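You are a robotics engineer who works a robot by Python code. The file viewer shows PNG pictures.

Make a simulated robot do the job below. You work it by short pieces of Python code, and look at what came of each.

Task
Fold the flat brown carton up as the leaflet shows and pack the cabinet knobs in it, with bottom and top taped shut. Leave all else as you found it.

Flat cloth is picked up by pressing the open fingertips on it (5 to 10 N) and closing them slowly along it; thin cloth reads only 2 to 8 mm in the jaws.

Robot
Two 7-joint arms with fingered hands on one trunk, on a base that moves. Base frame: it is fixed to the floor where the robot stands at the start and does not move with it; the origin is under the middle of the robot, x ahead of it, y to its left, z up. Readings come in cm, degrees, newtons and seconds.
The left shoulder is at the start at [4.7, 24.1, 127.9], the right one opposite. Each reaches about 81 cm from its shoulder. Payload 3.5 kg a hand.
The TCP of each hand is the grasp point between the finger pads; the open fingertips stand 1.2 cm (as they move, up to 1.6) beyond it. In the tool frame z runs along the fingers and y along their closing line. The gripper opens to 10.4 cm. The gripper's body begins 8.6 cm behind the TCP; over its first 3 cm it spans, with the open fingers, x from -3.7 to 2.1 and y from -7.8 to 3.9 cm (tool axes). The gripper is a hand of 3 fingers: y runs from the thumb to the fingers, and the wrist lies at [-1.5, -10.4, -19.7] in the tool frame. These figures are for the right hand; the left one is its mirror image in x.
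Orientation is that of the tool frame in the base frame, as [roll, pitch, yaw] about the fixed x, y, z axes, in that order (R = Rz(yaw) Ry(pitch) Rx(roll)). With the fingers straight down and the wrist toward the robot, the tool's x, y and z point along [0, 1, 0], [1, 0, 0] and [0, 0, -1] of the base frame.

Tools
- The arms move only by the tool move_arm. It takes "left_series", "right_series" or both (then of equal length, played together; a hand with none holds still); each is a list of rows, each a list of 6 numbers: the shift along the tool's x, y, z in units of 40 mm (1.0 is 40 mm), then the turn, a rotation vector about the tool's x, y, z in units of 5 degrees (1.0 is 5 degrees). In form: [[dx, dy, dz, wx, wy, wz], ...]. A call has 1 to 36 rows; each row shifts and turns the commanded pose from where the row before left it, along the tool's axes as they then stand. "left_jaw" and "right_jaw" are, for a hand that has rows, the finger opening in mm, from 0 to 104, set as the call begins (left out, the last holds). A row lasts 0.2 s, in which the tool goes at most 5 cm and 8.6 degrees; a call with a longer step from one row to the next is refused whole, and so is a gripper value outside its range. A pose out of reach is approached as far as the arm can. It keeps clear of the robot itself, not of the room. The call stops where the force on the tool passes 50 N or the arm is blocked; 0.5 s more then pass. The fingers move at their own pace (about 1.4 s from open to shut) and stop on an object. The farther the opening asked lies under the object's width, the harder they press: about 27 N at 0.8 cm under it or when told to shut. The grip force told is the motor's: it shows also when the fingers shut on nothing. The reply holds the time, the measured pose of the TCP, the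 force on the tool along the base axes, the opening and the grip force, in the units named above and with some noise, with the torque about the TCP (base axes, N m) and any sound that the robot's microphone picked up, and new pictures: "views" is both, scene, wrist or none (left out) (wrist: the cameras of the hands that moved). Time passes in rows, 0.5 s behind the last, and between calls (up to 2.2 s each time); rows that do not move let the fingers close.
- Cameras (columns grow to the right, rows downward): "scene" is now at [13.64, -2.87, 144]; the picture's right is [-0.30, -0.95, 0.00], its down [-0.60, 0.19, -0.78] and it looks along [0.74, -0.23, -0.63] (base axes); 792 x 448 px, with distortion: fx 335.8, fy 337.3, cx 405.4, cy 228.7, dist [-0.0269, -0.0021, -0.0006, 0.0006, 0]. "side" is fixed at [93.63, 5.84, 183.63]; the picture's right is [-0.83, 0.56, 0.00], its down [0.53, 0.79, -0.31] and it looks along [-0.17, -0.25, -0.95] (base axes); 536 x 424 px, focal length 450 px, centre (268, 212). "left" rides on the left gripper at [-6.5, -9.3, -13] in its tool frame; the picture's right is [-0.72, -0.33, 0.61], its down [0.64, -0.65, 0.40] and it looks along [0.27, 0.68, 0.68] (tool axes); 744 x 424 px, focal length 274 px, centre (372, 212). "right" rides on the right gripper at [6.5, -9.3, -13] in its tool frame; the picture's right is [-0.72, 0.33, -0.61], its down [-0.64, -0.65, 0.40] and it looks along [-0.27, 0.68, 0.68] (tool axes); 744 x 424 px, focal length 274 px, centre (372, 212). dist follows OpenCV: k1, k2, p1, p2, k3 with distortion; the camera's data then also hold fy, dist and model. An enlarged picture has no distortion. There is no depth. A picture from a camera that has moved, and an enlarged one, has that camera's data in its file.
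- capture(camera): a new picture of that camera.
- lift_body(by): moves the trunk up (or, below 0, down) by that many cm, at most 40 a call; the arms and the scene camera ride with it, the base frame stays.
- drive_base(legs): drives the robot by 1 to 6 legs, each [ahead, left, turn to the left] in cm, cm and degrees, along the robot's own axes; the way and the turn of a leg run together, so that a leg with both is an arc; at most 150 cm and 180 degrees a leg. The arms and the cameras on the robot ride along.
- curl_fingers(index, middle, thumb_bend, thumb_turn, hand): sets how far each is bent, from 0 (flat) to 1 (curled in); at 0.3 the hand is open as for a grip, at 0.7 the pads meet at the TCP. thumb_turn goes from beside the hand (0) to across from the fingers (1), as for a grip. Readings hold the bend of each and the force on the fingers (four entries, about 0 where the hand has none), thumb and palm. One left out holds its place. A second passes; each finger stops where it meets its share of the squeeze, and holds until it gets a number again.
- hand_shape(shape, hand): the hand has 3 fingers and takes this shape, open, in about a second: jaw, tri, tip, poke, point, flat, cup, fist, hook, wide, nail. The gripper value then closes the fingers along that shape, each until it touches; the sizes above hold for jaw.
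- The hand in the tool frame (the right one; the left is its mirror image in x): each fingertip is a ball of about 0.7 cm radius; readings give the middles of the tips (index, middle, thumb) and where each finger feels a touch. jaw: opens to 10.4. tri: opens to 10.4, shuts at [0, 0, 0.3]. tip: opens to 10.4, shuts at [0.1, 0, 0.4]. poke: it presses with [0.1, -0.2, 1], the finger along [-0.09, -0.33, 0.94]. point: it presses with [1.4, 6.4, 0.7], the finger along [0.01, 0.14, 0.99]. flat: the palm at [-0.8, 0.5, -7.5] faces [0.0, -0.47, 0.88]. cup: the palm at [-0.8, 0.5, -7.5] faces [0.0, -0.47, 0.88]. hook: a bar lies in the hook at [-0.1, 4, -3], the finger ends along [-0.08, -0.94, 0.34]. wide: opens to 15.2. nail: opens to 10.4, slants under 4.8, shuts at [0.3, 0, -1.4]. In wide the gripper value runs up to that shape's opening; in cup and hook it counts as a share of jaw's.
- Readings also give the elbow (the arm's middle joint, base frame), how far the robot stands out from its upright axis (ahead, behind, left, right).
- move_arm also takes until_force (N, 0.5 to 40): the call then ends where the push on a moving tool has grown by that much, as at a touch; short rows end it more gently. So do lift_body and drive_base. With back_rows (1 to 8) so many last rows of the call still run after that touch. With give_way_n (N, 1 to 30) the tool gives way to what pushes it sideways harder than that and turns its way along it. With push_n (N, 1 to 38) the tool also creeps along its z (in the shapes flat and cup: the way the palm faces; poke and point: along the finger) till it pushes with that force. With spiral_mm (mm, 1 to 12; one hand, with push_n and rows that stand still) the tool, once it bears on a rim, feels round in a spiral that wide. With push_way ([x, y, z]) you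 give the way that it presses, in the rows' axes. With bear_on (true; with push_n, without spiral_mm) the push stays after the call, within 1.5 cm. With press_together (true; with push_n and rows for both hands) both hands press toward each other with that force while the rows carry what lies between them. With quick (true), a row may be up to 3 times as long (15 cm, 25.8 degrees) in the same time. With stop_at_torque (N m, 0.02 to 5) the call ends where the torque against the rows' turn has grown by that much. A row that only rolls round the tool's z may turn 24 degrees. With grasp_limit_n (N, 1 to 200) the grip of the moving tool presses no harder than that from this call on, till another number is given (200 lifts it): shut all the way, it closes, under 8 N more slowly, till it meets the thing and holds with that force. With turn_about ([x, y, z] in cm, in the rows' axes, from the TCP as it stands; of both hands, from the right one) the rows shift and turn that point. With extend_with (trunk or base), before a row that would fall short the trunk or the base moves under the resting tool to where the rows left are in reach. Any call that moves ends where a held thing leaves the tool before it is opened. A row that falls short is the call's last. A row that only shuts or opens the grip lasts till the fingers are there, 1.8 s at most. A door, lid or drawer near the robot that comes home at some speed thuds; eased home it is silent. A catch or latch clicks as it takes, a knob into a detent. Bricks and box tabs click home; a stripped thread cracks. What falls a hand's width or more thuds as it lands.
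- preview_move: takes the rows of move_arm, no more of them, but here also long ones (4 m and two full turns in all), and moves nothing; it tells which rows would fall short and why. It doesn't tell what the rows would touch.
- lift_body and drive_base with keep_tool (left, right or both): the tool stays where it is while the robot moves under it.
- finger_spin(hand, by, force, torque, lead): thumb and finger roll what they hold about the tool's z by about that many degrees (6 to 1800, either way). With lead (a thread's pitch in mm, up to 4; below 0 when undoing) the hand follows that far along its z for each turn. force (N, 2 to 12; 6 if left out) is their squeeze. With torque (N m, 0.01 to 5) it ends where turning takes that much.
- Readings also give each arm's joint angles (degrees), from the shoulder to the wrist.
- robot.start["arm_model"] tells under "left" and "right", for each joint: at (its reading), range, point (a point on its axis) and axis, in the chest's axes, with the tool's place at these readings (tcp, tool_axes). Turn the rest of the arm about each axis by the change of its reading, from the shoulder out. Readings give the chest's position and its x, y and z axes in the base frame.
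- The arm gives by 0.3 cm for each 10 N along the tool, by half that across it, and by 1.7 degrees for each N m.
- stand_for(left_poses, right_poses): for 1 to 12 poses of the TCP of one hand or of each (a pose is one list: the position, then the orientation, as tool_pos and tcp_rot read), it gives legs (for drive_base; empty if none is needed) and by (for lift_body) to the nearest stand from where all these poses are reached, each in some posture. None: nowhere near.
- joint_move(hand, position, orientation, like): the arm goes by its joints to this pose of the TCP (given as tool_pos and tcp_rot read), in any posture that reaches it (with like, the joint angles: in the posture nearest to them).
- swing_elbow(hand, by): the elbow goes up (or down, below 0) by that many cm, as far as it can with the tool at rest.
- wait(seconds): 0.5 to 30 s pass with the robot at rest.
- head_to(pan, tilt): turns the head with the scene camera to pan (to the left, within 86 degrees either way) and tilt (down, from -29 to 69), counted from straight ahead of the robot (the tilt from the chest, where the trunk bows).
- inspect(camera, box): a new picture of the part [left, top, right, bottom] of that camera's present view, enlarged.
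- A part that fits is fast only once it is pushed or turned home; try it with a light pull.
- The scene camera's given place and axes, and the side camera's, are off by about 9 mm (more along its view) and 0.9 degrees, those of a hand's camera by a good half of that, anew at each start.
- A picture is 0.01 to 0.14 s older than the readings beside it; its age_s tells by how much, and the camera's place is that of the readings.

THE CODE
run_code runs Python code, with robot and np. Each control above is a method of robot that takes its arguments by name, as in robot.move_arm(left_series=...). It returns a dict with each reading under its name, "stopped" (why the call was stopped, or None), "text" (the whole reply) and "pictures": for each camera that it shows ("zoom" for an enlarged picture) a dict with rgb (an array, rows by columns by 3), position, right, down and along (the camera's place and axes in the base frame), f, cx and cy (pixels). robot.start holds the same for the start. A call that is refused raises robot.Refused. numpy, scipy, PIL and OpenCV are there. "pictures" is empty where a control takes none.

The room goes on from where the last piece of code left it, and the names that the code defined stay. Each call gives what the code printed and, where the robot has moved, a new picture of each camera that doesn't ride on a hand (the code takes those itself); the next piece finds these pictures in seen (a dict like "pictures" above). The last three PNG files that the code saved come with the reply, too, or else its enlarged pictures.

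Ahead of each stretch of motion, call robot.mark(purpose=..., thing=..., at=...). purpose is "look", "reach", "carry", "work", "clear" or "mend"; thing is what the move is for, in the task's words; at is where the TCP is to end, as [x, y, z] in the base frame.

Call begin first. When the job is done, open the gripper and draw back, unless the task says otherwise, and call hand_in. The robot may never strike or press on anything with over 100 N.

Request:
begin()

```text
The code runs in /workdir/runs/start0.
time: 0.0
left_tool_pos: [46.59, 8.04, 102.3]
left_tcp_rot: [180.0, 0.0, 90.0]
left_ft_force: [0.3, 0.2, 1.1]
left_moment: [0.03, -0.01, 0.01]
left_finger_gap: 10.36
left_gripper_force: 0.2
left_shape: jaw
left_bend: [0.3, 0.3, 0.3, 0.97]
left_finger forces: [0.0, 0.1, 0.0, 0.0, 0.0, 0.1]
left_fingertips: [[-0.67, 5.79, 0.3], [1.1, 5.84, 0.39], [0.04, -5.89, 0.23]]
left_joint angles: [32.7, 0.8, -30.8, 117.2, -4.0, -109.4, 29.3]
left_elbow: [21.07, 22.84, 102.77]
right_tool_pos: [48.68, -29.02, 101.16]
right_tcp_rot: [-179.9, 0.1, 90.1]
right_ft_force: [0.0, -0.3, -0.3]
right_moment: [0.0, -0.02, -0.03]
right_finger_gap: 10.35
right_gripper_force: 0.2
right_shape: jaw
right_bend: [0.3, 0.3, 0.3, 0.97]
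right_finger forces: [0.0, 0.1, 0.0, 0.1, 0.1, 0.1]
right_fingertips: [[0.58, 5.81, 0.29], [-1.11, 5.85, 0.38], [0.07, -5.83, 0.2]]
right_joint angles: [26.7, 33.3, -10.3, 117.9, 28.5, -94.2, 22.9]
right_elbow: [17.05, -40.17, 105.12]
trunk travel left (down, up): [-37.5, 37.9]
robot x, y, heading: [0.01, -0.08, 0.2]
stands out: [56.3, 24.0, 30.3, 47.4]
chest position: [2.7, 0.01, 128.17]
chest axes: [[0.9972, 0.0, -0.0753], [0.0, 1.0, 0.0], [0.0753, 0.0, 0.9972]]
head pan, tilt: [-17.4, 38.8]
at 0 s; pictures: scene, side
```

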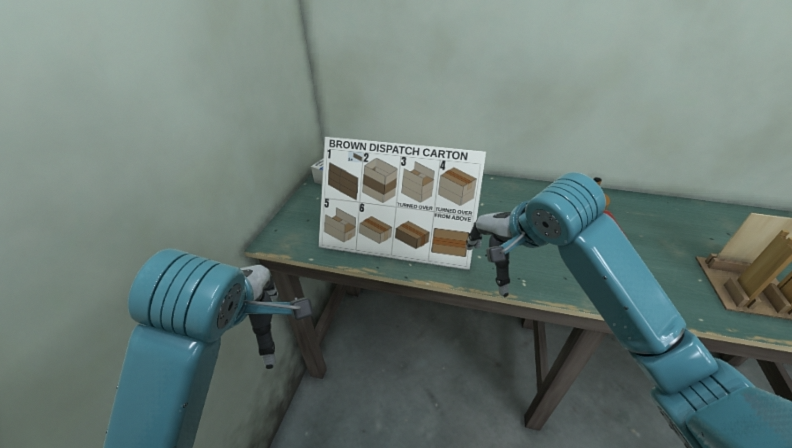

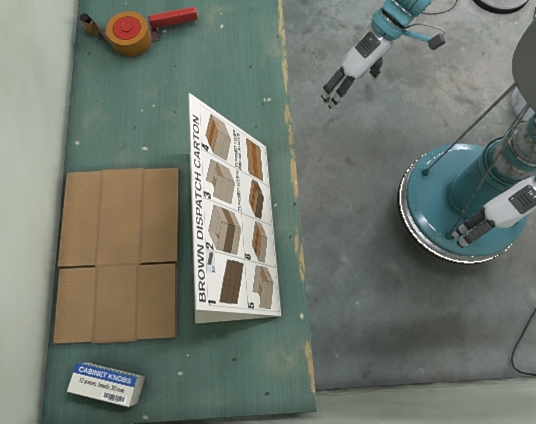

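```python
print(robot.start.keys())
print(robot.start['arm_model'])
r=robot.inspect(camera='scene',box=[310,125,500,280])
from PIL import Image
Image.fromarray(r['pictures']['zoom']['rgb']).save('a.png')
print(r['text'])
r=robot.inspect(camera='side',box=[170,85,300,330])
Image.fromarray(r['pictures']['zoom']['rgb']).rotate(-90,expand=True).save('b.png')
r=robot.inspect(camera='side',box=[60,0,210,80])
Image.fromarray(r['pictures']['zoom']['rgb']).save('c.png')
```

```text
dict_keys(['stopped', 'text', 'time', 'left_tool_pos', 'left_tcp_rot', 'left_ft_force', 'left_moment', 'left_finger_gap', 'left_gripper_force', 'left_shape', 'left_bend', 'left_finger forces', 'left_fingertips', 'left_joint angles', 'left_elbow', 'right_tool_pos', 'right_tcp_rot', 'right_ft_force', 'right_moment', 'right_finger_gap', 'right_gripper_force', 'right_shape', 'right_bend', 'right_finger forces', 'right_fingertips', 'right_joint angles', 'right_elbow', 'trunk travel left (down, up)', 'robot x, y, heading', 'stands out', 'chest position', 'chest axes', 'head pan, tilt', 'pictures', 'arm_model'])
{'left': {'at': [32.69, 0.78, -30.82, 117.25, -3.97, -109.38, 29.31], 'range': [[-66.0, 170.0], [-23.0, 147.0], [-147.0, 147.0], [2.0, 144.0], [-164.0, 164.0], [-115.0, 115.0], [-172.0, 172.0]], 'point': [[2.0, 17.35, 0.0], [2.0, 24.05, 0.0], [6.89, 24.18, -7.61], [20.37, 22.99, -24.07], [26.26, 18.24, -18.55], [33.81, 9.5, -3.55], [37.44, 9.5, -7.68]], 'axis': [[0.0, -1.0, 0.0], [0.8416, 0.0, 0.5401], [-0.54, -0.0136, 0.8416], [-0.4248, -0.8587, -0.2865], [-0.3987, 0.4616, -0.7924], [-0.3676, -0.8721, -0.3231], [-0.6602, 0.0, 0.7511]], 'slides': [False, False, False, False, False, False, False], 'tcp': [45.71, 7.99, -22.43], 'tool_axes': [[0.0, 1.0, -0.0001], [0.9972, 0.0, 0.0753], [0.0753, -0.0001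, -0.9972]]}, 'right': {'at': [26.66, 33.27, -10.33, 117.85, 28.54, -94.23, 22.92], 'range': [[-66.0, 170.0], [-23.0, 147.0], [-147.0, 147.0], [2.0, 144.0], [-164.0, 164.0], [-115.0, 115.0], [-172.0, 172.0]], 'point': [[2.0, -17.35, 0.0], [2.0, -24.05, 0.0], [5.39, -29.02, -6.76], [15.97, -40.17, -21.52], [23.87, -37.9, -17.05], [36.01, -30.53, -4.52], [39.64, -30.54, -8.65]], 'axis': [[0.0, -1.0, 0.0], [-0.8937, 0.0, -0.4487], [0.3751, -0.5486, -0.7472], [-0.0819, -0.8225, 0.5628], [0.6411, 0.3888, 0.6616], [0.2926, -0.9209, 0.2576], [0.6602, -0.0003, -0.7511]], 'slides': [False, False, False, False, False, False, False], 'tcp': [47.91, -29.03, -23.41], 'tool_axes': [[-0.0002, 1.0, -0.0006], [0.9972, 0.0002, 0.0753], [0.0753, -0.0006, -0.9972]]}}
2.89 times; it has an f, cx and cy of its own
at 0 s; pictures: a.png, b.png, c.png
```

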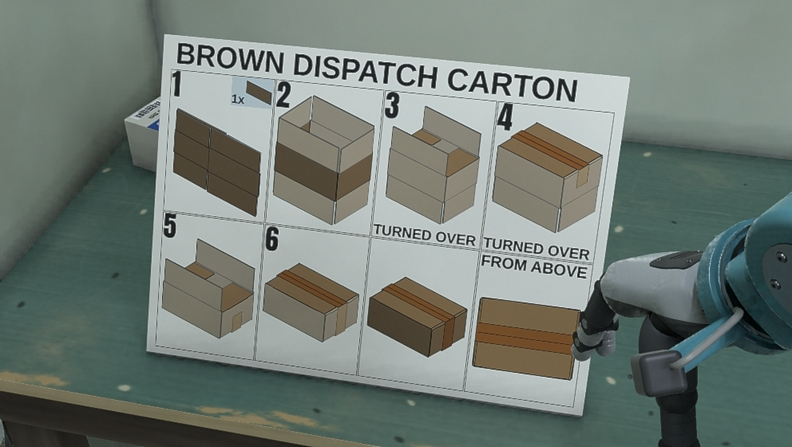

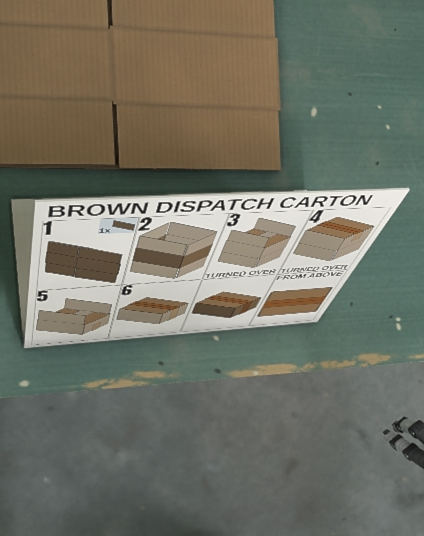

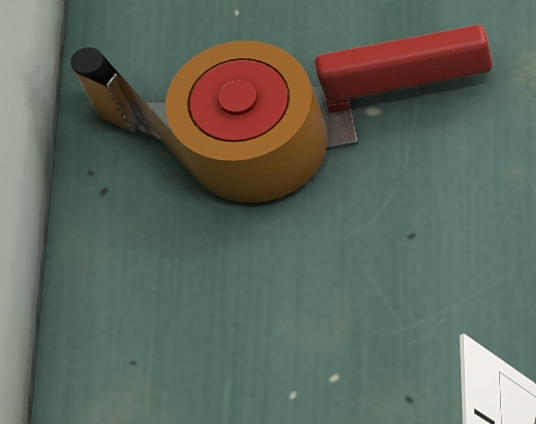

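```python
def zoom(cam,box,name,rot=0):
    r=robot.inspect(camera=cam,box=box)
    im=Image.fromarray(r['pictures']['zoom']['rgb'])
    if rot: im=im.rotate(rot,expand=True)
    im.save(name)
    return r['pictures']['zoom']
zoom('scene',[660,190,792,340],'a.png')
zoom('side',[35,150,215,360],'b.png')
zoom('side',[50,345,160,420],'c.png')
for k,v in robot.start['pictures'].items():
    print(k,{a:b for a,b in v.items() if a!='rgb'})
```

```text
scene {'position': array([ 13.64,  -2.87, 144.  ]), 'right': array([-0.2994, -0.9541,  0.    ]), 'down': array([-0.5973,  0.1874, -0.7798]), 'along': array([ 0.7441, -0.2335, -0.626 ]), 'f': 335.8, 'cx': 405.4, 'cy': 228.7, 'fy': 337.3, 'dist': array([-0.0269, -0.0021, -0.0006,  0.0006,  0.    ]), 'model': 'radial', 'age_s': 0.077}
right {'position': array([ 39.32, -22.6 , 114.13]), 'right': array([ 0.3248, -0.7189,  0.6145]), 'down': array([-0.6535, -0.6402, -0.4036]), 'along': array([ 0.6836, -0.2705, -0.6778]), 'f': 273.7, 'cx': 372.0, 'cy': 212.0, 'age_s': 0.086}
left {'position': array([ 37.2 ,   1.47, 115.19]), 'right': array([-0.3261, -0.7189, -0.6138]), 'down': array([-0.6529,  0.6409, -0.4037]), 'along': array([ 0.6836,  0.269 , -0.6784]), 'f': 273.7, 'cx': 372.0, 'cy': 212.0, 'age_s': 0.088}
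side {'position': array([ 93.63,   5.84, 183.63]), 'right': array([-0.8303,  0.5574,  0.    ]), 'down': array([ 0.5307,  0.7905, -0.3056]), 'along': array([-0.1703, -0.2537, -0.9522]), 'f': 449.5, 'cx': 268.0, 'cy': 212.0, 'age_s': 0.092}
at 0 s; pictures: a.png, b.png, c.png
```

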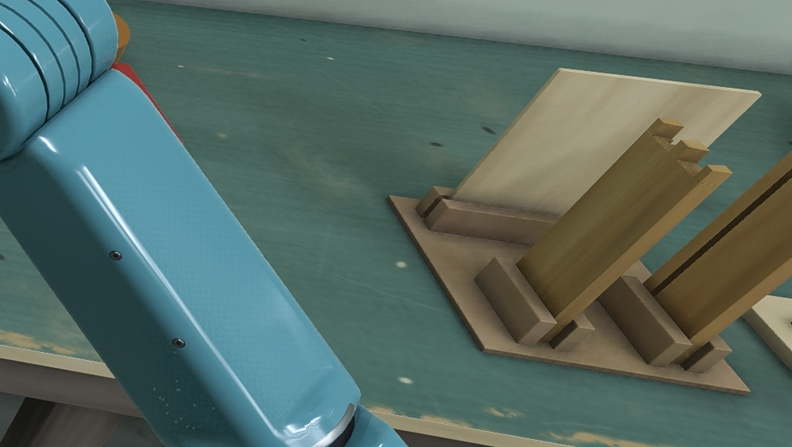

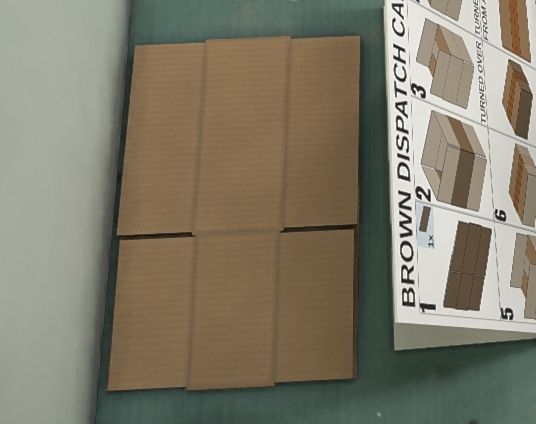

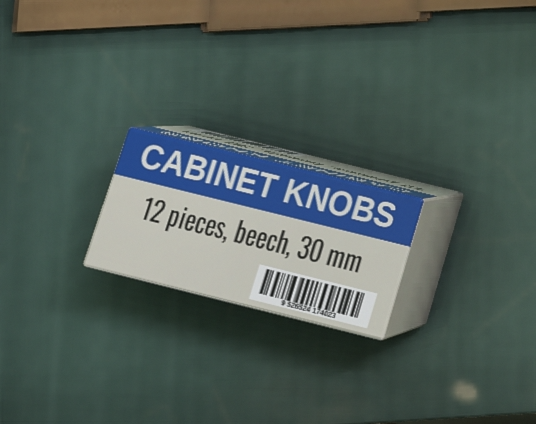

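```python
zoom('scene',[320,140,410,205],'a.png')
zoom('scene',[392,150,484,218],'b.png')
zoom('scene',[315,195,480,268],'c.png')
```

```text
at 0 s; pictures: a.png, b.png, c.png
```

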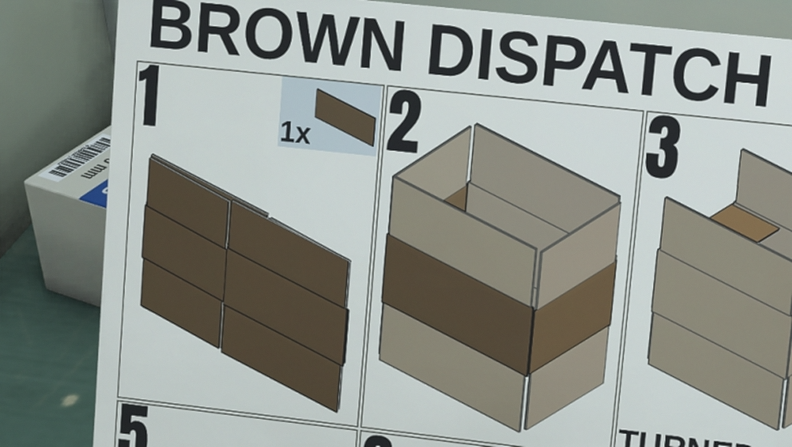

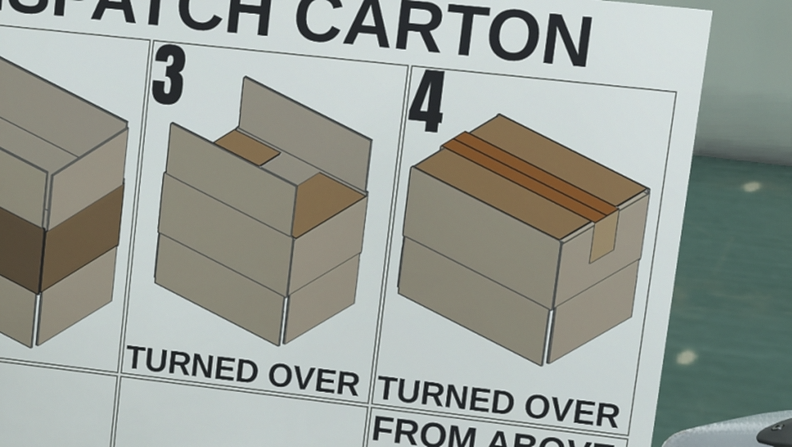

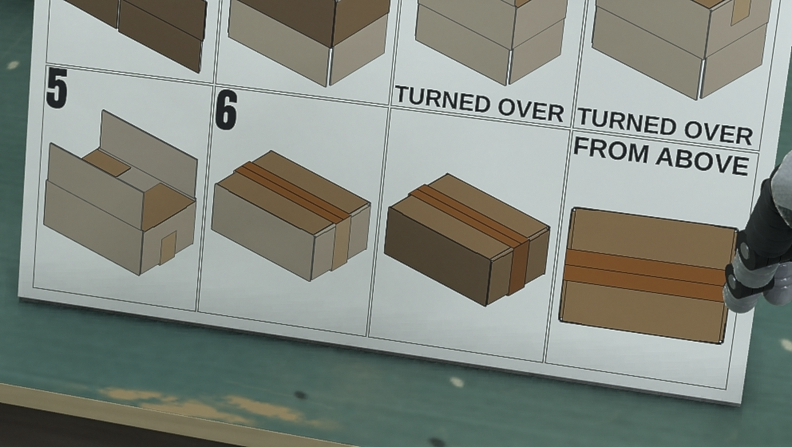

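```python
import cv2
from scipy.spatial.transform import Rotation as Rot
np.set_printoptions(precision=2,suppress=True,linewidth=150)
def ray(P,u,v):
    if 'dist' in P and P['dist'] is not None and np.any(P['dist']):
        K=np.array([[P['f'],0,P['cx']],[0,P.get('fy',P['f']),P['cy']],[0,0,1]])
        x,y=cv2.undistortPoints(np.array([[[u,v]]],float),K,np.array(P['dist'])).ravel()
    else:
        x=(u-P['cx'])/P['f']; y=(v-P['cy'])/P.get('fy',P['f'])
    d=x*np.array(P['right'])+y*np.array(P['down'])+np.array(P['along'])
    return np.array(P['position'],float),d/np.linalg.norm(d)
def onz(P,u,v,z):
    o,d=ray(P,u,v); return o+d*(z-o[2])/d[2]
def tri(*obs):
    A=np.zeros((3,3));b=np.zeros(3);L=[]
    for P,u,v in obs:
        o,d=ray(P,u,v); M=np.eye(3)-np.outer(d,d);A+=M;b+=M@o;L.append((o,M))
    p=np.linalg.solve(A,b)
    return p,[round(float(np.linalg.norm(M@(p-o))),2) for o,M in L]
def proj(P,p):
    p=np.atleast_2d(np.array(p,float))-P['position']
    c=np.stack([p@P['right'],p@P['down'],p@P['along']],1)
    x=c[:,0]/c[:,2];y=c[:,1]/c[:,2]
    if 'dist' in P and P['dist'] is not None and np.any(P['dist']):
        k1,k2,p1,p2,k3=P['dist'];r2=x*x+y*y;s=1+k1*r2+k2*r2*r2+k3*r2**3
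        x,y=x*s+2*p1*x*y+p2*(r2+2*x*x),y*s+p1*(r2+2*y*y)+2*p2*x*y
    return np.stack([P['cx']+P['f']*x,P['cy']+P.get('fy',P['f'])*y],1)
S0=robot.start['pictures']['scene'];D0=robot.start['pictures']['side']
print('leaf TL',tri((S0,324.5,137),(D0,195,322.5)))
print('leaf TR',tri((S0,486.5,151.5),(D0,189.5,93.5)))
print('leaf BL',tri((S0,318.5,247),(D0,281.5,316.5)))
print('leaf BR',tri((S0,470.5,269),(D0,267.5,149.5)))
print('table corner',tri((S0,245,253),(D0,316.5,411)))
Image.fromarray(S0['rgb']).resize((1584,896),Image.LANCZOS).save('a.png')
Image.fromarray(D0['rgb']).resize((1072,848),Image.LANCZOS).save('b.png')
Image.fromarray(np.vstack([robot.start['pictures']['left']['rgb'],robot.start['pictures']['right']['rgb']])).save('c.png')
```

```text
leaf TL (array([100.73,  -6.51, 107.08]), [1.16, 1.16])
leaf TR (array([ 79.08, -43.5 , 107.61]), [0.47, 0.47])
leaf BL (array([86.55, -0.03, 82.19]), [0.6, 0.6])
leaf BR (array([ 66.28, -35.84,  82.14]), [0.98, 0.98])
table corner (array([91.4 , 19.87, 81.17]), [0.7, 0.7])
at 0 s; pictures: a.png, b.png, c.png
```

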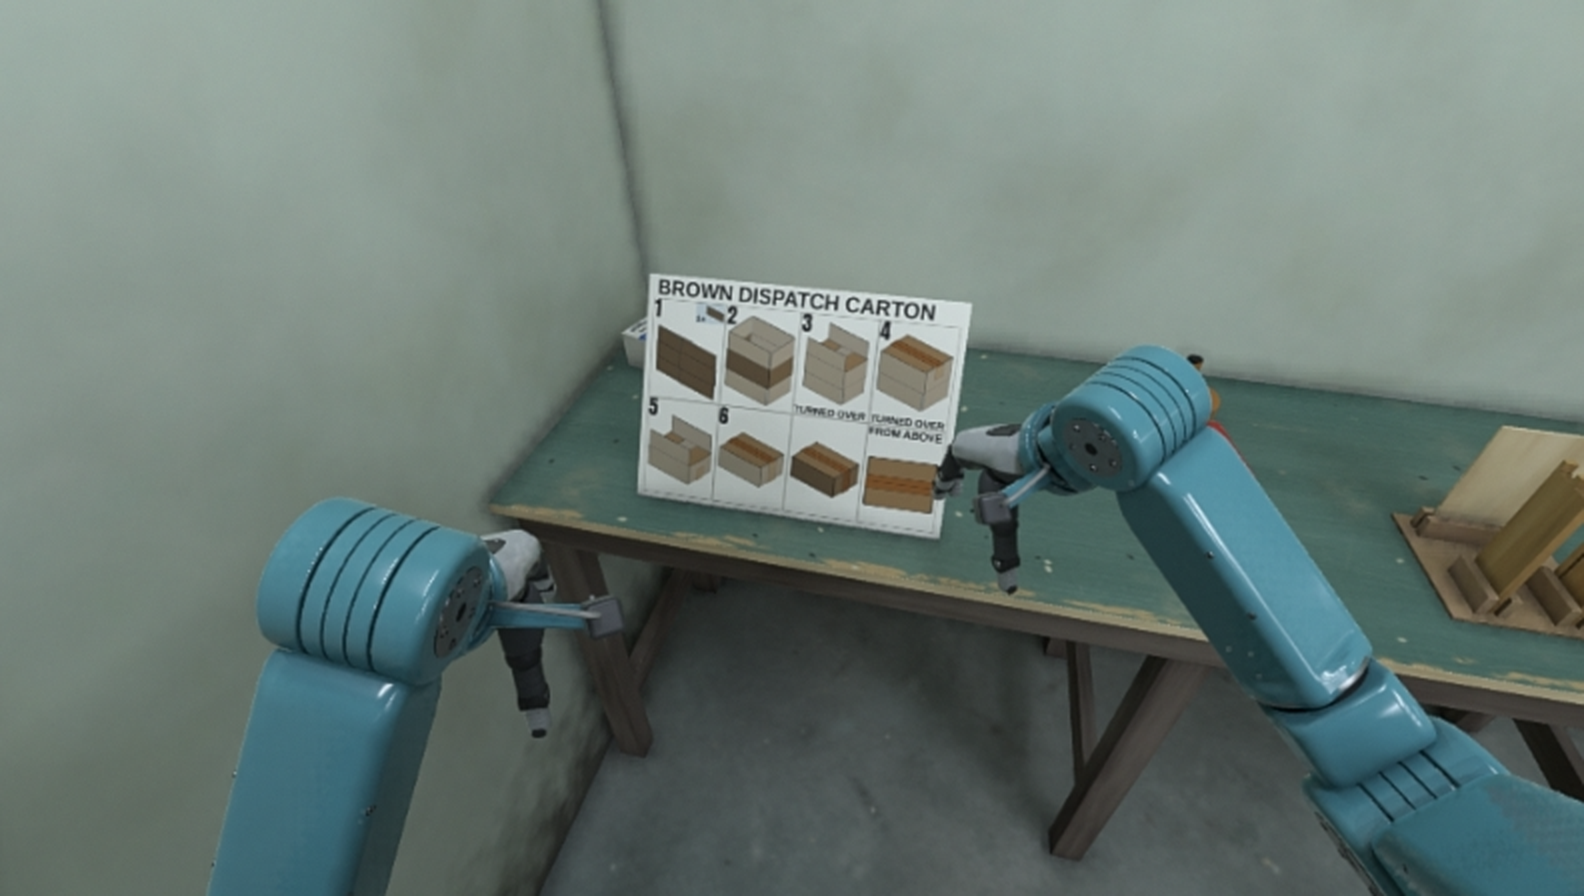

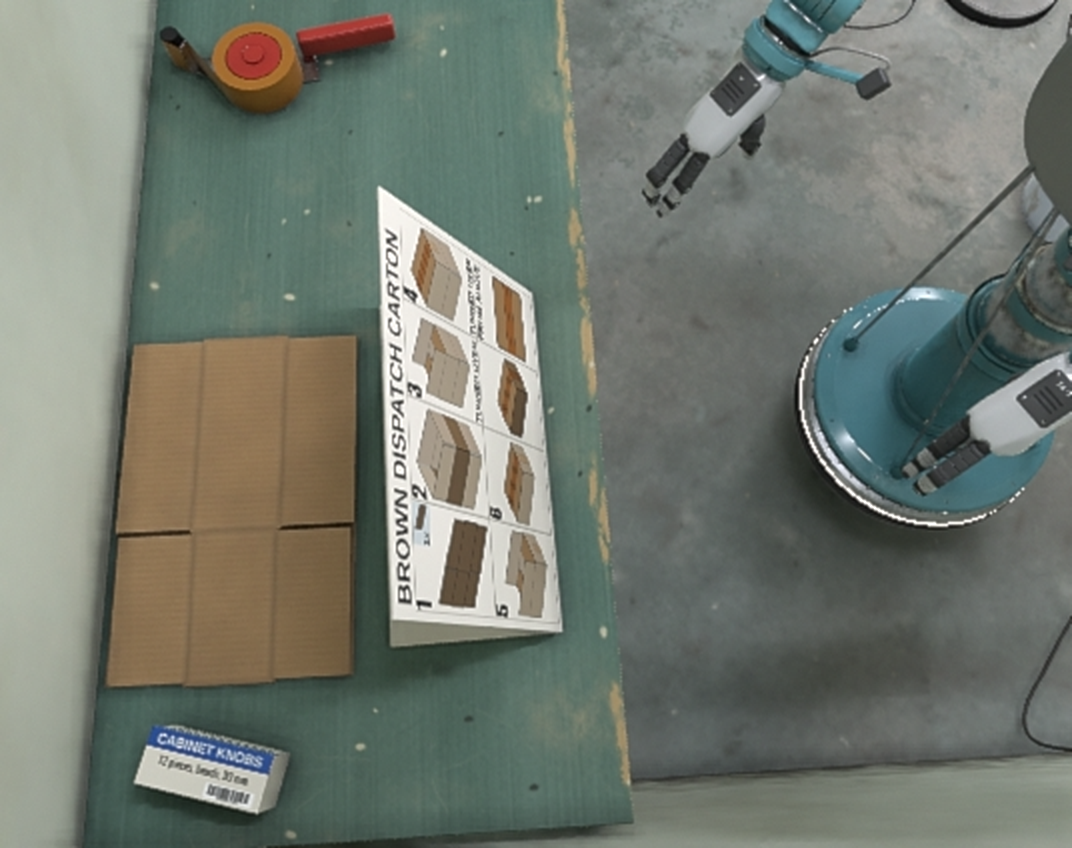

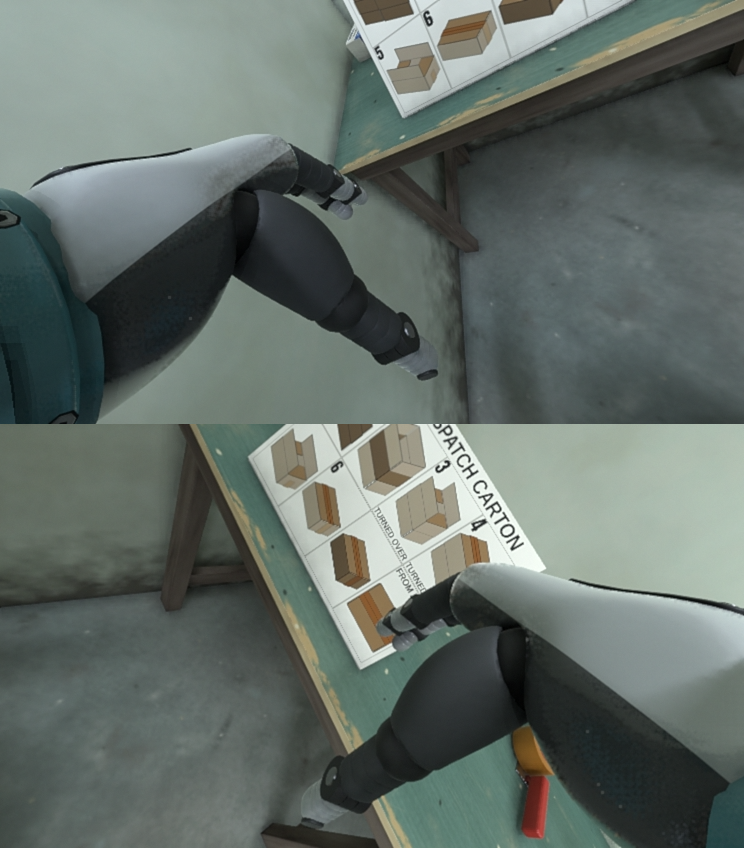

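```python
ZT=81.0
e1=onz(D0,316.5,411,ZT);e2=onz(D0,281.5,0,ZT)
print(e1,e2,np.degrees(np.arctan2(*(e1-e2)[1::-1])))
b1=onz(D0,41,424,ZT);b2=onz(D0,77,0,ZT);print(b1,b2,np.degrees(np.arctan2(*(b1-b2)[1::-1])))
s1=onz(S0,245,253,ZT);s2=onz(S0,600,318,ZT);print(s1,s2,np.degrees(np.arctan2(*(s1-s2)[1::-1])))
TH=np.radians(-30)
def Rz(a): return np.array([[np.cos(a),-np.sin(a),0],[np.sin(a),np.cos(a),0],[0,0,1]])
RT=Rz(TH)
def toT(p): return RT.T@np.array(p,float)
def toB(p): return RT@np.array(p,float)
for n,(u,v,z) in dict(tcorner=(316.5,411,0),tedge=(281.5,0,0),back1=(41,424,0),back2=(77,0,0),
  c_far_right=(67,172.5,.7),c_near_right=(178,168,.7),c_near_left=(176,338,.7),c_far_left=(54,343,.7),
  crease_far=(59,267,.7),crease_near=(176,262,.7),mid_r_far=(102,169.5,.7),mid_r_near=(143.5,168,.7),mid_l_far=(92,343,.7),mid_l_near=(136.5,341,.7),
  leafback=(195.5,323,0),leafBL=(281.5,316.5,0),leafBR=(267.5,149.5,0),
  kn1=(76.5,363,6),kn2=(137,375.5,6),kn3=(128.5,405,6),kn4=(67,391.5,6),kn_b=(144.5,376.5,0),kn_b2=(137.5,402,0),
  roll=(126,27,5.5),hend=(196,14,3),hst=(150,20,3),nose=(86,18,5.5)).items():
    print(n,toT(onz(D0,u,v,ZT+z)))
for p in ([100.73,-6.51,107.08],[79.08,-43.5,107.61]): print(toT(p))
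```

```text
[91.28 20.6  81.  ] [ 37.04 -71.61  81.  ] 59.53799264651164
[140.37  -9.36  81.  ] [  85.02 -103.81   81.  ] 59.62988167470087
[91.6  19.21 81.  ] [ 44.47 -58.87  81.  ] 58.88847086139115
tcorner [68.75 63.48 81.  ]
tedge [ 67.88 -43.49  81.  ]
back1 [126.24  62.08  81.  ]
back2 [125.54 -47.4   81.  ]
c_far_right [124.42   5.77  81.7 ]
c_near_right [97.27  6.41 81.7 ]
c_near_left [97.97 46.73 81.7 ]
c_far_left [124.48  45.98  81.7 ]
crease_far [124.64  29.21  81.7 ]
crease_near [97.88 29.86 81.7 ]
mid_r_far [115.89   5.55  81.7 ]
mid_r_near [105.73   5.83  81.7 ]
mid_l_far [116.22  46.54  81.7 ]
mid_l_near [106.56  46.77  81.7 ]
leafback [93.76 43.77 81.  ]
leafBL [74.59 43.65 81.  ]
leafBR [74.95  2.57 81.  ]
kn1 [117.19  50.54  87.  ]
kn2 [104.84  53.78  87.  ]
kn3 [106.41  59.19  87.  ]
kn4 [118.75  55.85  87.  ]
kn_b [104.89  54.21  81.  ]
kn_b2 [106.28  59.19  81.  ]
roll [109.67 -32.42  86.5 ]
hend [ 91.67 -37.59  84.  ]
hst [104.09 -36.44  84.  ]
nose [120.27 -36.01  86.5 ]
[ 90.49  44.73 107.08]
[ 90.24   1.87 107.61]
at 0 s; pictures: none, as the robot has not moved
```

```python
TH=np.radians(-30.45);RT=Rz(TH)
for n,(u,v,z) in dict(legL=(318,377,0),legM=(533,429,0),legMback=(541,388,0),rack1=(696,257,81),rack2=(726,311,81),wallfloor1=(305,372,0),wallfloor2=(272,446,0)).items():
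    print(n,toT(onz(S0,u,v,z)))
print('wall in side',toT(onz(D0,320,389,0)),toT(onz(D0,535,378,0)))
print('base front',toT(onz(D0,398,195,10)),toT(onz(D0,460,264,10)))
print('corner',toT(onz(D0,316.5,411,ZT)),toT(onz(D0,281.5,0,ZT)),toT(onz(D0,41,424,ZT)))
zoom('side',[120,290,200,353],'a.png')
zoom('side',[70,5,130,52],'b.png')
zoom('side',[380,100,536,280],'c.png')
```

```text
legL [76.96 59.12  0.  ]
legM [ 76.13 -32.96   0.  ]
legMback [ 94.02 -37.27   0.  ]
rack1 [ 95.59 -58.96  81.  ]
rack2 [ 76.61 -58.15  81.  ]
wallfloor1 [77.75 65.81  0.  ]
wallfloor2 [47.15 64.88  0.  ]
wall in side [58.7  65.52  0.  ] [-24.    66.53  -0.  ]
base front [20.7  -7.26 10.  ] [ 0.74 22.67 10.  ]
corner [68.25 64.02 81.  ] [ 68.22 -42.96  81.  ] [125.75  63.07  81.  ]
at 0 s; pictures: a.png, b.png, c.png
```

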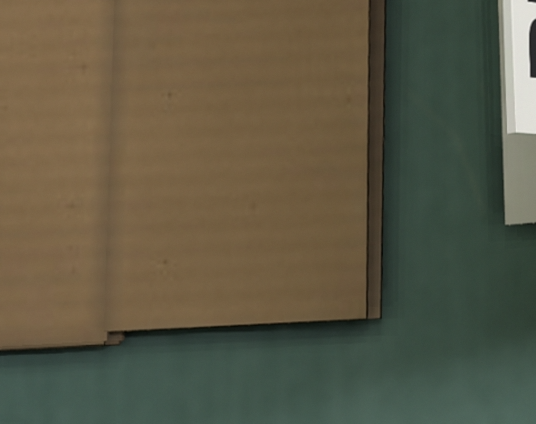

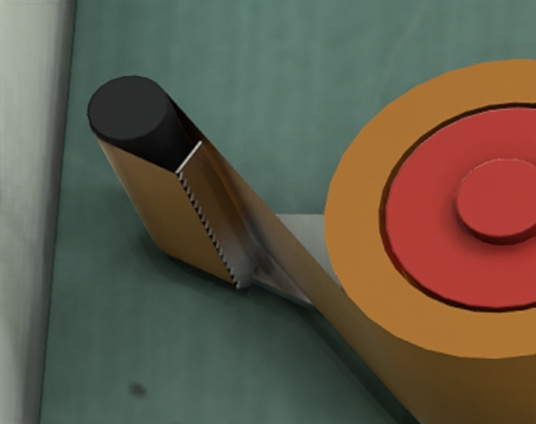

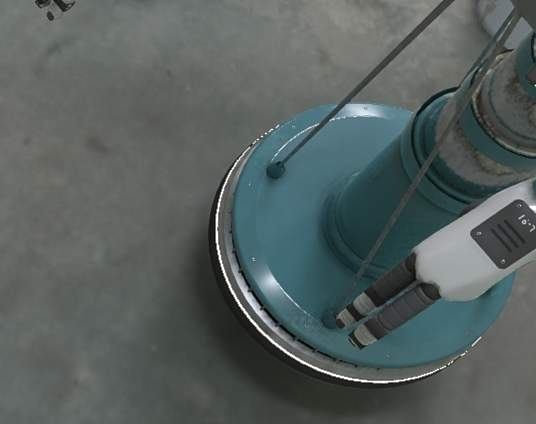

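```python
def height(P,base,u,v):
    o,d=ray(P,u,v); t=((base[:2]-o[:2])@d[:2])/(d[:2]@d[:2]); return o+t*d
b=onz(S0,719,254,83.5);print(toT(b),toT(height(S0,b,752,213)))
b=onz(S0,737,280,83.5);print(toT(b),toT(height(S0,b,782,231)))
Z=zoom('side',[70,0,210,70],'a.png')
print({k:v for k,v in Z.items() if k!='rgb'},Z['rgb'].shape)
R0=robot.start['pictures']['right']
Zr=zoom('right',[480,290,600,424],'b.png')
Zs=zoom('scene',[560,160,660,230],'c.png')
print(robot.stand_for.__doc__)
```

```text
[ 95.04 -63.27  83.5 ] [ 94.87 -63.47  97.25]
[ 85.38 -63.22  83.5 ] [ 85.12 -63.49  99.34]
{'position': array([ 93.63,   5.84, 183.63]), 'right': array([-0.83,  0.56,  0.  ]), 'down': array([ 0.53,  0.79, -0.31]), 'along': array([-0.17, -0.25, -0.95]), 'f': 1721.0, 'cx': 758.1, 'cy': 811.7, 'age_s': 0.092} (424, 536, 3)
None
at 0 s; pictures: a.png, b.png, c.png
```

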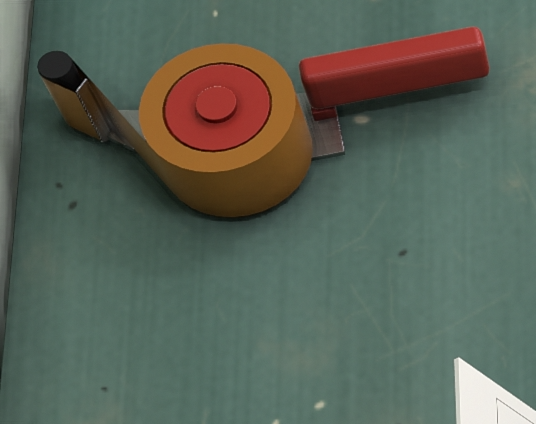

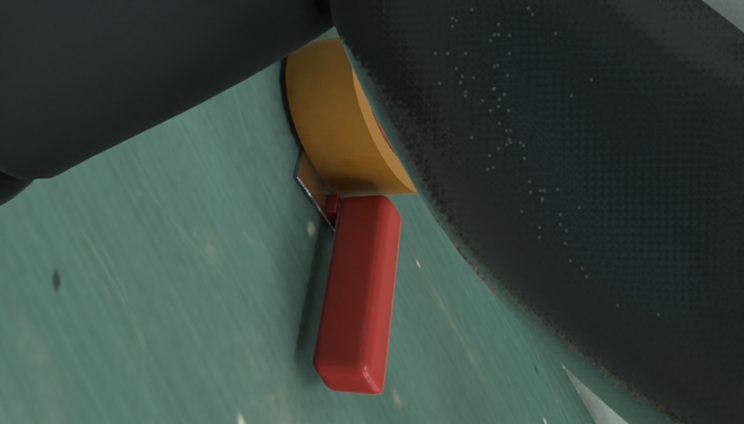

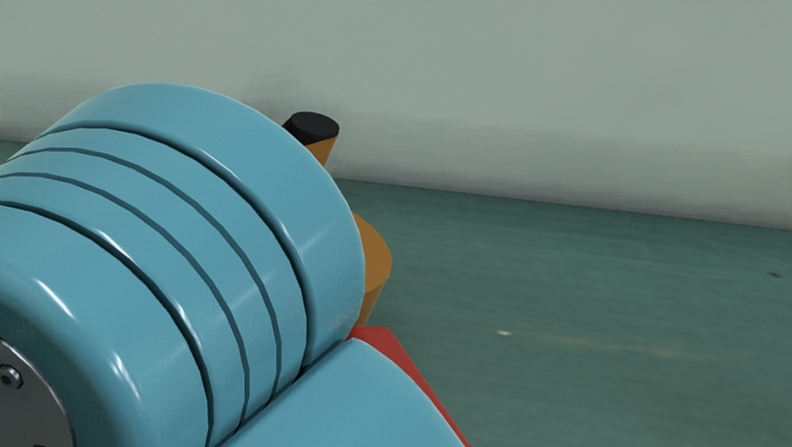

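```python
lib=r'''
import numpy as np, cv2
from scipy.spatial.transform import Rotation as Rot, Slerp
from scipy.optimize import least_squares
from PIL import Image, ImageDraw
AM=robot.start['arm_model']
def unit(v): v=np.array(v,float); return v/np.linalg.norm(v)
def rv(axis,deg): return Rot.from_rotvec(unit(axis)*np.radians(deg)).as_matrix()
def frame(z,y):
    z=unit(z); y=np.array(y,float); y=unit(y-z*(y@z)); return np.stack([np.cross(y,z),y,z],1)
def rodr(a,t):
    K=np.array([[0,-a[2],a[1]],[a[2],0,-a[0]],[-a[1],a[0],0]]); return np.eye(3)+np.sin(t)*K+(1-np.cos(t))*K@K
_M={h:dict(at=np.array(AM[h]['at']),P=np.array(AM[h]['point']),A=np.array([unit(a) for a in AM[h]['axis']]),tcp=np.array(AM[h]['tcp']),R=np.array(AM[h]['tool_axes']).T,rng=np.array(AM[h]['range'])) for h in ('left','right')}
def fkc(h,q):
    m=_M[h];R=np.eye(3);t=np.zeros(3);pts=[];axs=[]
    for i in range(7):
        pts.append(R@m['P'][i]+t);axs.append(R@m['A'][i])
        Ri=rodr(m['A'][i],np.radians(q[i]-m['at'][i]));t=t+R@(m['P'][i]-Ri@m['P'][i]);R=R@Ri
    return R@m['tcp']+t,R@m['R'],np.array(pts),np.array(axs)
CH0=np.array([[0.9972,0,-0.0753],[0,1,0],[0.0753,0,0.9972]]).T
def chest(x,y,hd,lift=0):
    R=Rz(np.radians(hd)); return np.array([x,y,0])+R@np.array([2.7,0,128.17+lift]),R@CH0
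def chest_now():
    return toT(ST['chest position']),RT.T@np.array(ST['chest axes']).T
def fk(h,q,ch):
    p,R,pts,axs=fkc(h,q);c,C=ch
    return c+C@p,C@R,c+pts@C.T,axs@C.T
def ik(h,p,R,ch,q0,it=60,qpref=None,gain=0.0):
    q=np.array(q0,float);rng=_M[h]['rng']
    for k in range(it):
        pp,RR,pts,axs=fk(h,q,ch)
        e=np.r_[p-pp,20*Rot.from_matrix(R@RR.T).as_rotvec()]
        n=np.linalg.norm(e)
        if n<0.01 and (gain==0 or k>3): break
        if n>5: e*=5/n
        J=np.vstack([np.cross(axs,pp-pts).T,20*axs.T])
        W=np.ones(7)
        for _ in range(2):
            Jw=J*W;Ji=(Jw.T@np.linalg.inv(Jw@Jw.T+0.5*np.eye(6)))*W[:,None]
            dq=np.degrees(Ji@e)
            if gain and k<3: dq+=(np.eye(7)-Ji@J)@(qpref-q)*gain
            hit=((q+dq<rng[:,0])|(q+dq>rng[:,1]))
            if not hit.any(): break
            W[hit]=0.05
        q=np.clip(q+dq,rng[:,0],rng[:,1])
    pp,RR,pts,axs=fk(h,q,ch)
    return q,float(np.linalg.norm(np.r_[p-pp,20*Rot.from_matrix(R@RR.T).as_rotvec()]))
def spheres(h,q,ch,gap=10.4):
    p,R,pts,axs=fk(h,q,ch);s=1 if h=='right' else -1
    S,E,W=pts[1],pts[3],pts[5];out=[]
    for t in np.linspace(0,1,6): out.append(('upper',S+(E-S)*t,5.5))
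    for t in np.linspace(0,1,7): out.append(('fore',E+(W-E)*t,4.8))
    out.append(('wrist',W,6.0))
    for n,c,r in [('palm',(-1,-6,-14),4),('palm',(-.6,-2,-10.5),3.4),('palm',(-.3,1.5,-8),3),('cam',(6.5,-9.3,-13),2.5),('fing',(0,gap/2*.6+2,-4),2.2),('thumb',(0,-gap/2*.6-1.5,-5),2)]:
        out.append((n,p+R@(np.array(c)*[s,1,1]),r))
    return out
def sdbox(p,lo,hi):
    d=np.maximum(np.array(lo)-p,p-np.array(hi)); return np.linalg.norm(np.maximum(d,0))+min(d.max(),0)
def sdleaf(p):
    V=np.array([[74.3,81],[90.3,108],[94.3,81]]);x=p[[0,2]];ds=[];ins=True
    for i in range(3):
        a,b=V[i],V[(i+1)%3];t=np.clip((x-a)@(b-a)/((b-a)@(b-a)),0,1);ds.append(np.linalg.norm(x-a-t*(b-a)))
        if (b-a)[0]*(x-a)[1]-(b-a)[1]*(x-a)[0]>0: ins=False
    d2=-min(ds) if ins else min(ds);dy=max(2.2-p[1],p[1]-45)
    return np.hypot(max(d2,0),max(dy,0))+min(max(d2,dy),0)
OBS={'table':lambda p:sdbox(p,(68.2,-200,73),(126,64,ZT)),'leaf':sdleaf,'wallL':lambda p:65-p[1],'wallB':lambda p:126-p[0],
 'rack':lambda p:min(sdbox(p,(76,-90,81),(96,-58,84)),sdbox(p,(78,-90,81),(96,-62,100)))}
def clear(h,q,ch,gap=10.4):
    res={}
    for n,c,r in spheres(h,q,ch,gap):
        for k,f in OBS.items():
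            d=f(c)-r
            if k not in res or d<res[k][0]: res[k]=(round(float(d),1),n)
    return res
def worst(h,q,ch,gap=10.4):
    c=clear(h,q,ch,gap);k=min(c,key=lambda k:c[k][0]);return (k,)+c[k]
def margin(h,q):
    r=_M[h]['rng'];return float(np.min(np.minimum(q-r[:,0],r[:,1]-q)))
def pose(h):
    return toT(ST[h+'_tool_pos']),RT.T@Rot.from_euler('xyz',ST[h+'_tcp_rot'],degrees=True).as_matrix()
def camT(P):
    Q=dict(P)
    for k in ('position','right','down','along'): Q[k]=toT(P[k])
    return Q
'''
open('lib.py','w').write(lib);exec(lib)
ST=dict(robot.start)
for h in ('left','right'):
    p,R,pts,_=fk(h,ST[h+'_joint angles'],chest_now());print(toB(p),toB(pts[3]),toB(pts[5]),R.T@(pts[5]-p))
qL=np.array(ST['left_joint angles']);qR=np.array(ST['right_joint angles'])
def track(h,q,ch,p1,R1,n=12):
    p0,R0,_,_=fk(h,q,ch);sl=Slerp([0,1],Rot.from_matrix([R0,R1]))
    for t in np.linspace(0,1,n+1)[1:]:
        q,e=ik(h,p0+(np.array(p1)-p0)*t,sl(t).as_matrix(),ch,q)
    return q,e
def tilted(az,tilt):
    # fingers tilted by tilt from straight down toward azimuth az; thumb on the wrist's side
    d=np.array([np.cos(np.radians(az)),np.sin(np.radians(az)),0]);t=np.radians(tilt)
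    return frame(d*np.sin(t)+np.array([0,0,-np.cos(t)]),d*np.cos(t)+np.array([0,0,np.sin(t)]))
for (x,y,hd,lf) in [(46,-25,0,-5),(47,-35,0,-5),(47,-42,0,-10),(47,-35,15,-8),(48,-30,0,-10)]:
    ch=chest(x,y,hd,lf)
    for az,tl in [(45,20),(60,25),(80,15),(60,0)]:
        q,e=track('left',qL,ch,(108,10,82.7),tilted(az,tl))
        print((x,y,hd,lf),az,tl,q.round(),round(e,2),worst('left',q,ch,1),clear('left',q,ch)['leaf'],fk('left',q,ch)[2][3])
```

```text
[ 46.61   8.04 102.34] [ 21.21  23.01 102.64] [ 36.17   9.52 122.07] [  1.51 -10.45 -19.72]
[ 48.75 -29.05 101.29] [ 17.02 -40.17 105.52] [ 38.26 -30.53 121.  ] [ -1.51 -10.45 -19.73]
(46, -25, 0, -5) 45 20 [ 34.  11. -17.  68. -32. -65.  67.] 0.0 ('leaf', -3.5, 'fore') (-3.5, 'fore') [67.64  4.11 98.42]
(46, -25, 0, -5) 60 25 [ 41.   6. -22.  54. -44. -74.  85.] 0.01 ('leaf', -0.8, 'fore') (-0.8, 'fore') [ 70.71   1.11 100.37]
(46, -25, 0, -5) 80 15 [ 65.  -2. -16.  11. -41. -75. 102.] 0.11 ('leaf', 1.2, 'fore') (1.2, 'fore') [ 78.25  -2.88 110.58]
(46, -25, 0, -5) 60 0 [ 48.   7. -10.  51. -21. -77.  65.] 0.01 ('leaf', -4.7, 'fore') (-4.7, 'fore') [ 73.49   2.44 103.35]
(47, -35, 0, -5) 45 20 [ 31.  19.  -8.  68. -25. -56.  59.] 0.0 ('leaf', -1.8, 'fore') (-1.8, 'fore') [67.26 -1.59 98.77]
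(47, -35, 0, -5) 60 25 [ 37.  15. -14.  57. -40. -66.  79.] 0.01 ('leaf', 1.7, 'fore') (1.7, 'fore') [70.05 -4.01 99.94]
(47, -35, 0, -5) 80 15 [ 57.   9. -12.  27. -38. -73.  91.] 0.0 ('leaf', 3.2, 'fore') (3.2, 'fore') [ 77.15  -6.8  107.12]
(47, -35, 0, -5) 60 0 [ 48.  16.  -4.  48. -16. -70.  57.] 0.0 ('leaf', -2.5, 'fore') (-2.5, 'fore') [ 73.89  -2.82 104.07]
(47, -42, 0, -10) 45 20 [ 34.  25.  -1.  69. -16. -56.  47.] 0.0 ('leaf', -1.6, 'wrist') (-1.6, 'wrist') [67.71 -5.37 95.58]
(47, -42, 0, -10) 60 25 [ 38.  21.  -7.  62. -33. -64.  68.] 0.01 ('leaf', 2.6, 'fore') (2.6, 'fore') [69.93 -7.48 96.21]
(47, -42, 0, -10) 80 15 [ 57.  16.  -8.  35. -35. -74.  80.] 0.0 ('table', 4.0, 'fing') (4.4, 'fore') [ 76.61  -9.85 102.8 ]
(47, -42, 0, -10) 60 0 [ 54.  22.  -0.  45. -12. -70.  48.] 0.0 ('leaf', -1.3, 'fore') (-1.3, 'fore') [ 74.7   -6.48 101.99]
(47, -35, 15, -8) 45 20 [ 50.   5. -22.  46. -28. -51.  60.] 0.0 ('leaf', -1.6, 'wrist') (-1.6, 'wrist') [ 67.51  -3.04 100.82]
(47, -35, 15, -8) 60 25 [ 60.  -3. -27.  24. -43. -56.  87.] 0.0 ('leaf', 2.5, 'fore') (2.5, 'fore') [ 71.27  -6.41 104.96]
(47, -35, 15, -8) 80 15 [ 63.  -6. -12.  24. -45. -67.  88.] 3.29 ('leaf', 2.6, 'fore') (2.6, 'fore') [ 72.24  -6.99 106.61]
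(47, -35, 15, -8) 60 0 [ 71.  -1. -12.  12. -22. -54.  62.] 1.38 ('leaf', -2.2, 'fore') (-2.2, 'fore') [ 73.42  -4.25 110.64]
(48, -30, 0, -10) 45 20 [ 30.  17. -11.  82. -25. -70.  56.] 0.0 ('leaf', -3.1, 'fore') (-3.1, 'fore') [67.78  2.52 93.14]
(48, -30, 0, -10) 60 25 [ 35.  13. -17.  73. -39. -79.  73.] 0.0 ('leaf', -0.3, 'fore') (-0.3, 'fore') [70.28  0.07 94.09]
(48, -30, 0, -10) 80 15 [ 49.   7. -13.  52. -38. -90.  82.] 0.01 ('leaf', 0.8, 'fore') (0.8, 'fore') [75.94 -2.77 98.84]
(48, -30, 0, -10) 60 0 [ 45.  13.  -5.  66. -17. -86.  56.] 0.0 ('leaf', -3.8, 'fore') (-3.8, 'fore') [73.94  0.66 97.45]
at 0 s; pictures: none, as the robot has not moved
```

```python
lib2=r'''
def upd(r):
    for k,v in r.items():
        if k not in('pictures',): ST[k]=v
    return r
def baseT():
    x,y,h=ST['robot x, y, heading'];p=toT([x,y,0]);return np.array([p[0],p[1],h-np.degrees(TH)])
def legs_to(*goals):
    cur=baseT();L=[]
    for g in goals:
        g=np.array(g,float);d=Rz(-np.radians(cur[2]))@np.r_[g[:2]-cur[:2],0];t=np.radians(g[2]-cur[2])
        s=np.sinc(t/2/np.pi);d=Rz(-t/2)@d/s
        L.append([round(float(d[0]),1),round(float(d[1]),1),round(float(np.degrees(t)),1)]);cur=g
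    return L
def mark(purpose,thing,at): robot.mark(purpose=purpose,thing=thing,at=[round(float(v),1) for v in toB(at)])
def show(hands=('left','right')):
    print('t',ST['time'],'stopped:',ST['stopped'],'base',baseT().round(1),'chest z',ST['chest position'][2])
    for h in hands:
        p,R=pose(h)
        print(h,'p',p.round(2),'z',R[:,2].round(2),'y',R[:,1].round(2),'F',toT(ST[h+'_ft_force']).round(1),'M',toT(ST[h+'_moment']).round(2),'gap',ST[h+'_finger_gap'],'grip',ST[h+'_gripper_force'])
        print('   q',np.round(ST[h+'_joint angles']),'elbow',toT(ST[h+'_elbow']).round(1),'ff',ST[h+'_finger forces'],worst(h,ST[h+'_joint angles'],chest_now(),ST[h+'_finger_gap']))
    for l in ST['text'].split('\n'):
        if not l.startswith(('left_','right_','time','trunk travel','robot x','stands out','chest','head pan')): print('  >',l)
    for l in ST['text'].split('\n'):
        if 'touch' in l and l.startswith(('left_','right_')): print('  >',l)
def zoomT(cam,box,name=None,rot=0):
    r=robot.inspect(camera=cam,box=[int(round(b)) for b in box]);P=camT(r['pictures']['zoom'])
    if name:
        im=Image.fromarray(P['rgb'])
        if rot: im=im.rotate(rot,expand=True)
        im.save(name)
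    return P
def cap(cam):
    r=robot.capture(camera=cam);return camT(r['pictures'][cam])
def look(cam,pt,size,name=None,up=1):
    P=cap(cam);H,W=P['rgb'].shape[:2];u,v=proj(P,pt)[0];dist=(np.array(pt)-P['position'])@P['along']
    w=min(size*P['f']/dist,W-1);h=w*H/W
    u=np.clip(u,w/2,W-1-w/2);v=np.clip(v,h/2,H-1-h/2)
    Z=zoomT(cam,[u-w/2,v-h/2,u+w/2,v+h/2])
    if up!=1:
        Z['rgb']=np.array(Image.fromarray(Z['rgb']).resize((int(W*up),int(H*up)),Image.LANCZOS))
        Z['f']*=up;Z['cx']=(Z['cx']+.5)*up-.5;Z['cy']=(Z['cy']+.5)*up-.5
        if 'fy' in Z: Z['fy']*=up
    if name: Image.fromarray(Z['rgb']).save(name)
    return Z
'''
open('lib2.py','w').write(lib2);exec(lib2)
L=legs_to((22,-24,0),(44,-26,0));print(L)
mark('reach','flat brown carton',(90.6,-18,102.3))
upd(robot.drive_base(legs=L));show()
```

```text
[[15.0, -29.2, -30.7], [22.0, -2.0, 0.0]]
t 3.8 stopped: None base [ 43.9 -25.9  -0.2] chest z 128.03
left p [ 90.7  -18.25 102.21] z [ 0. -0. -1.] y [ 1. -0.  0.] F [ 0.4 -0.6  0.9] M [0.02 0.04 0.02] gap 10.36 grip 0.0
   q [  33.    1.  -31.  117.   -4. -109.   29.] elbow [ 65.5  -3.  102.7] ff [0.0, 0.0, 0.0, 0.1, 0.1, 0.0] ('leaf', 13.9, 'upper')
right p [ 92.76 -55.18 101.03] z [ 0. -0. -1.] y [ 1.  0. -0.] F [-0.6 -0.7 -0.4] M [ 0.02  0.01 -0.02] gap 10.35 grip 0.0
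   q [ 27.  33. -10. 118.  28. -94.  23.] elbow [ 60.8 -66.2 105.3] ff [0.0, 0.1, 0.1, 0.1, 0.0, 0.0] ('rack', 6.5, 'fing')
at 4 s; pictures: scene, side
```

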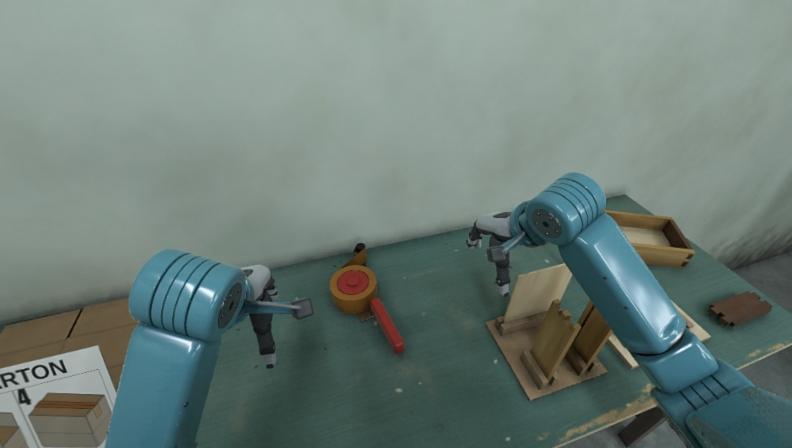

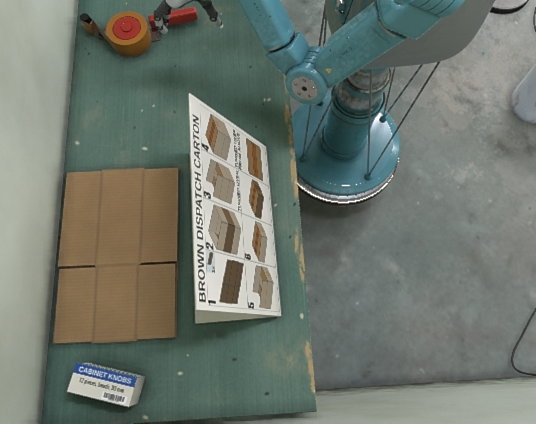

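```python
G1=look('scene',(106,-34,84),42,'a.png')
G2=look('right',(108,-34,84),34,'b.png')
Pl=cap('left');Image.fromarray(Pl['rgb']).save('c.png')
```

```text
at 4 s; pictures: a.png, b.png, c.png
```

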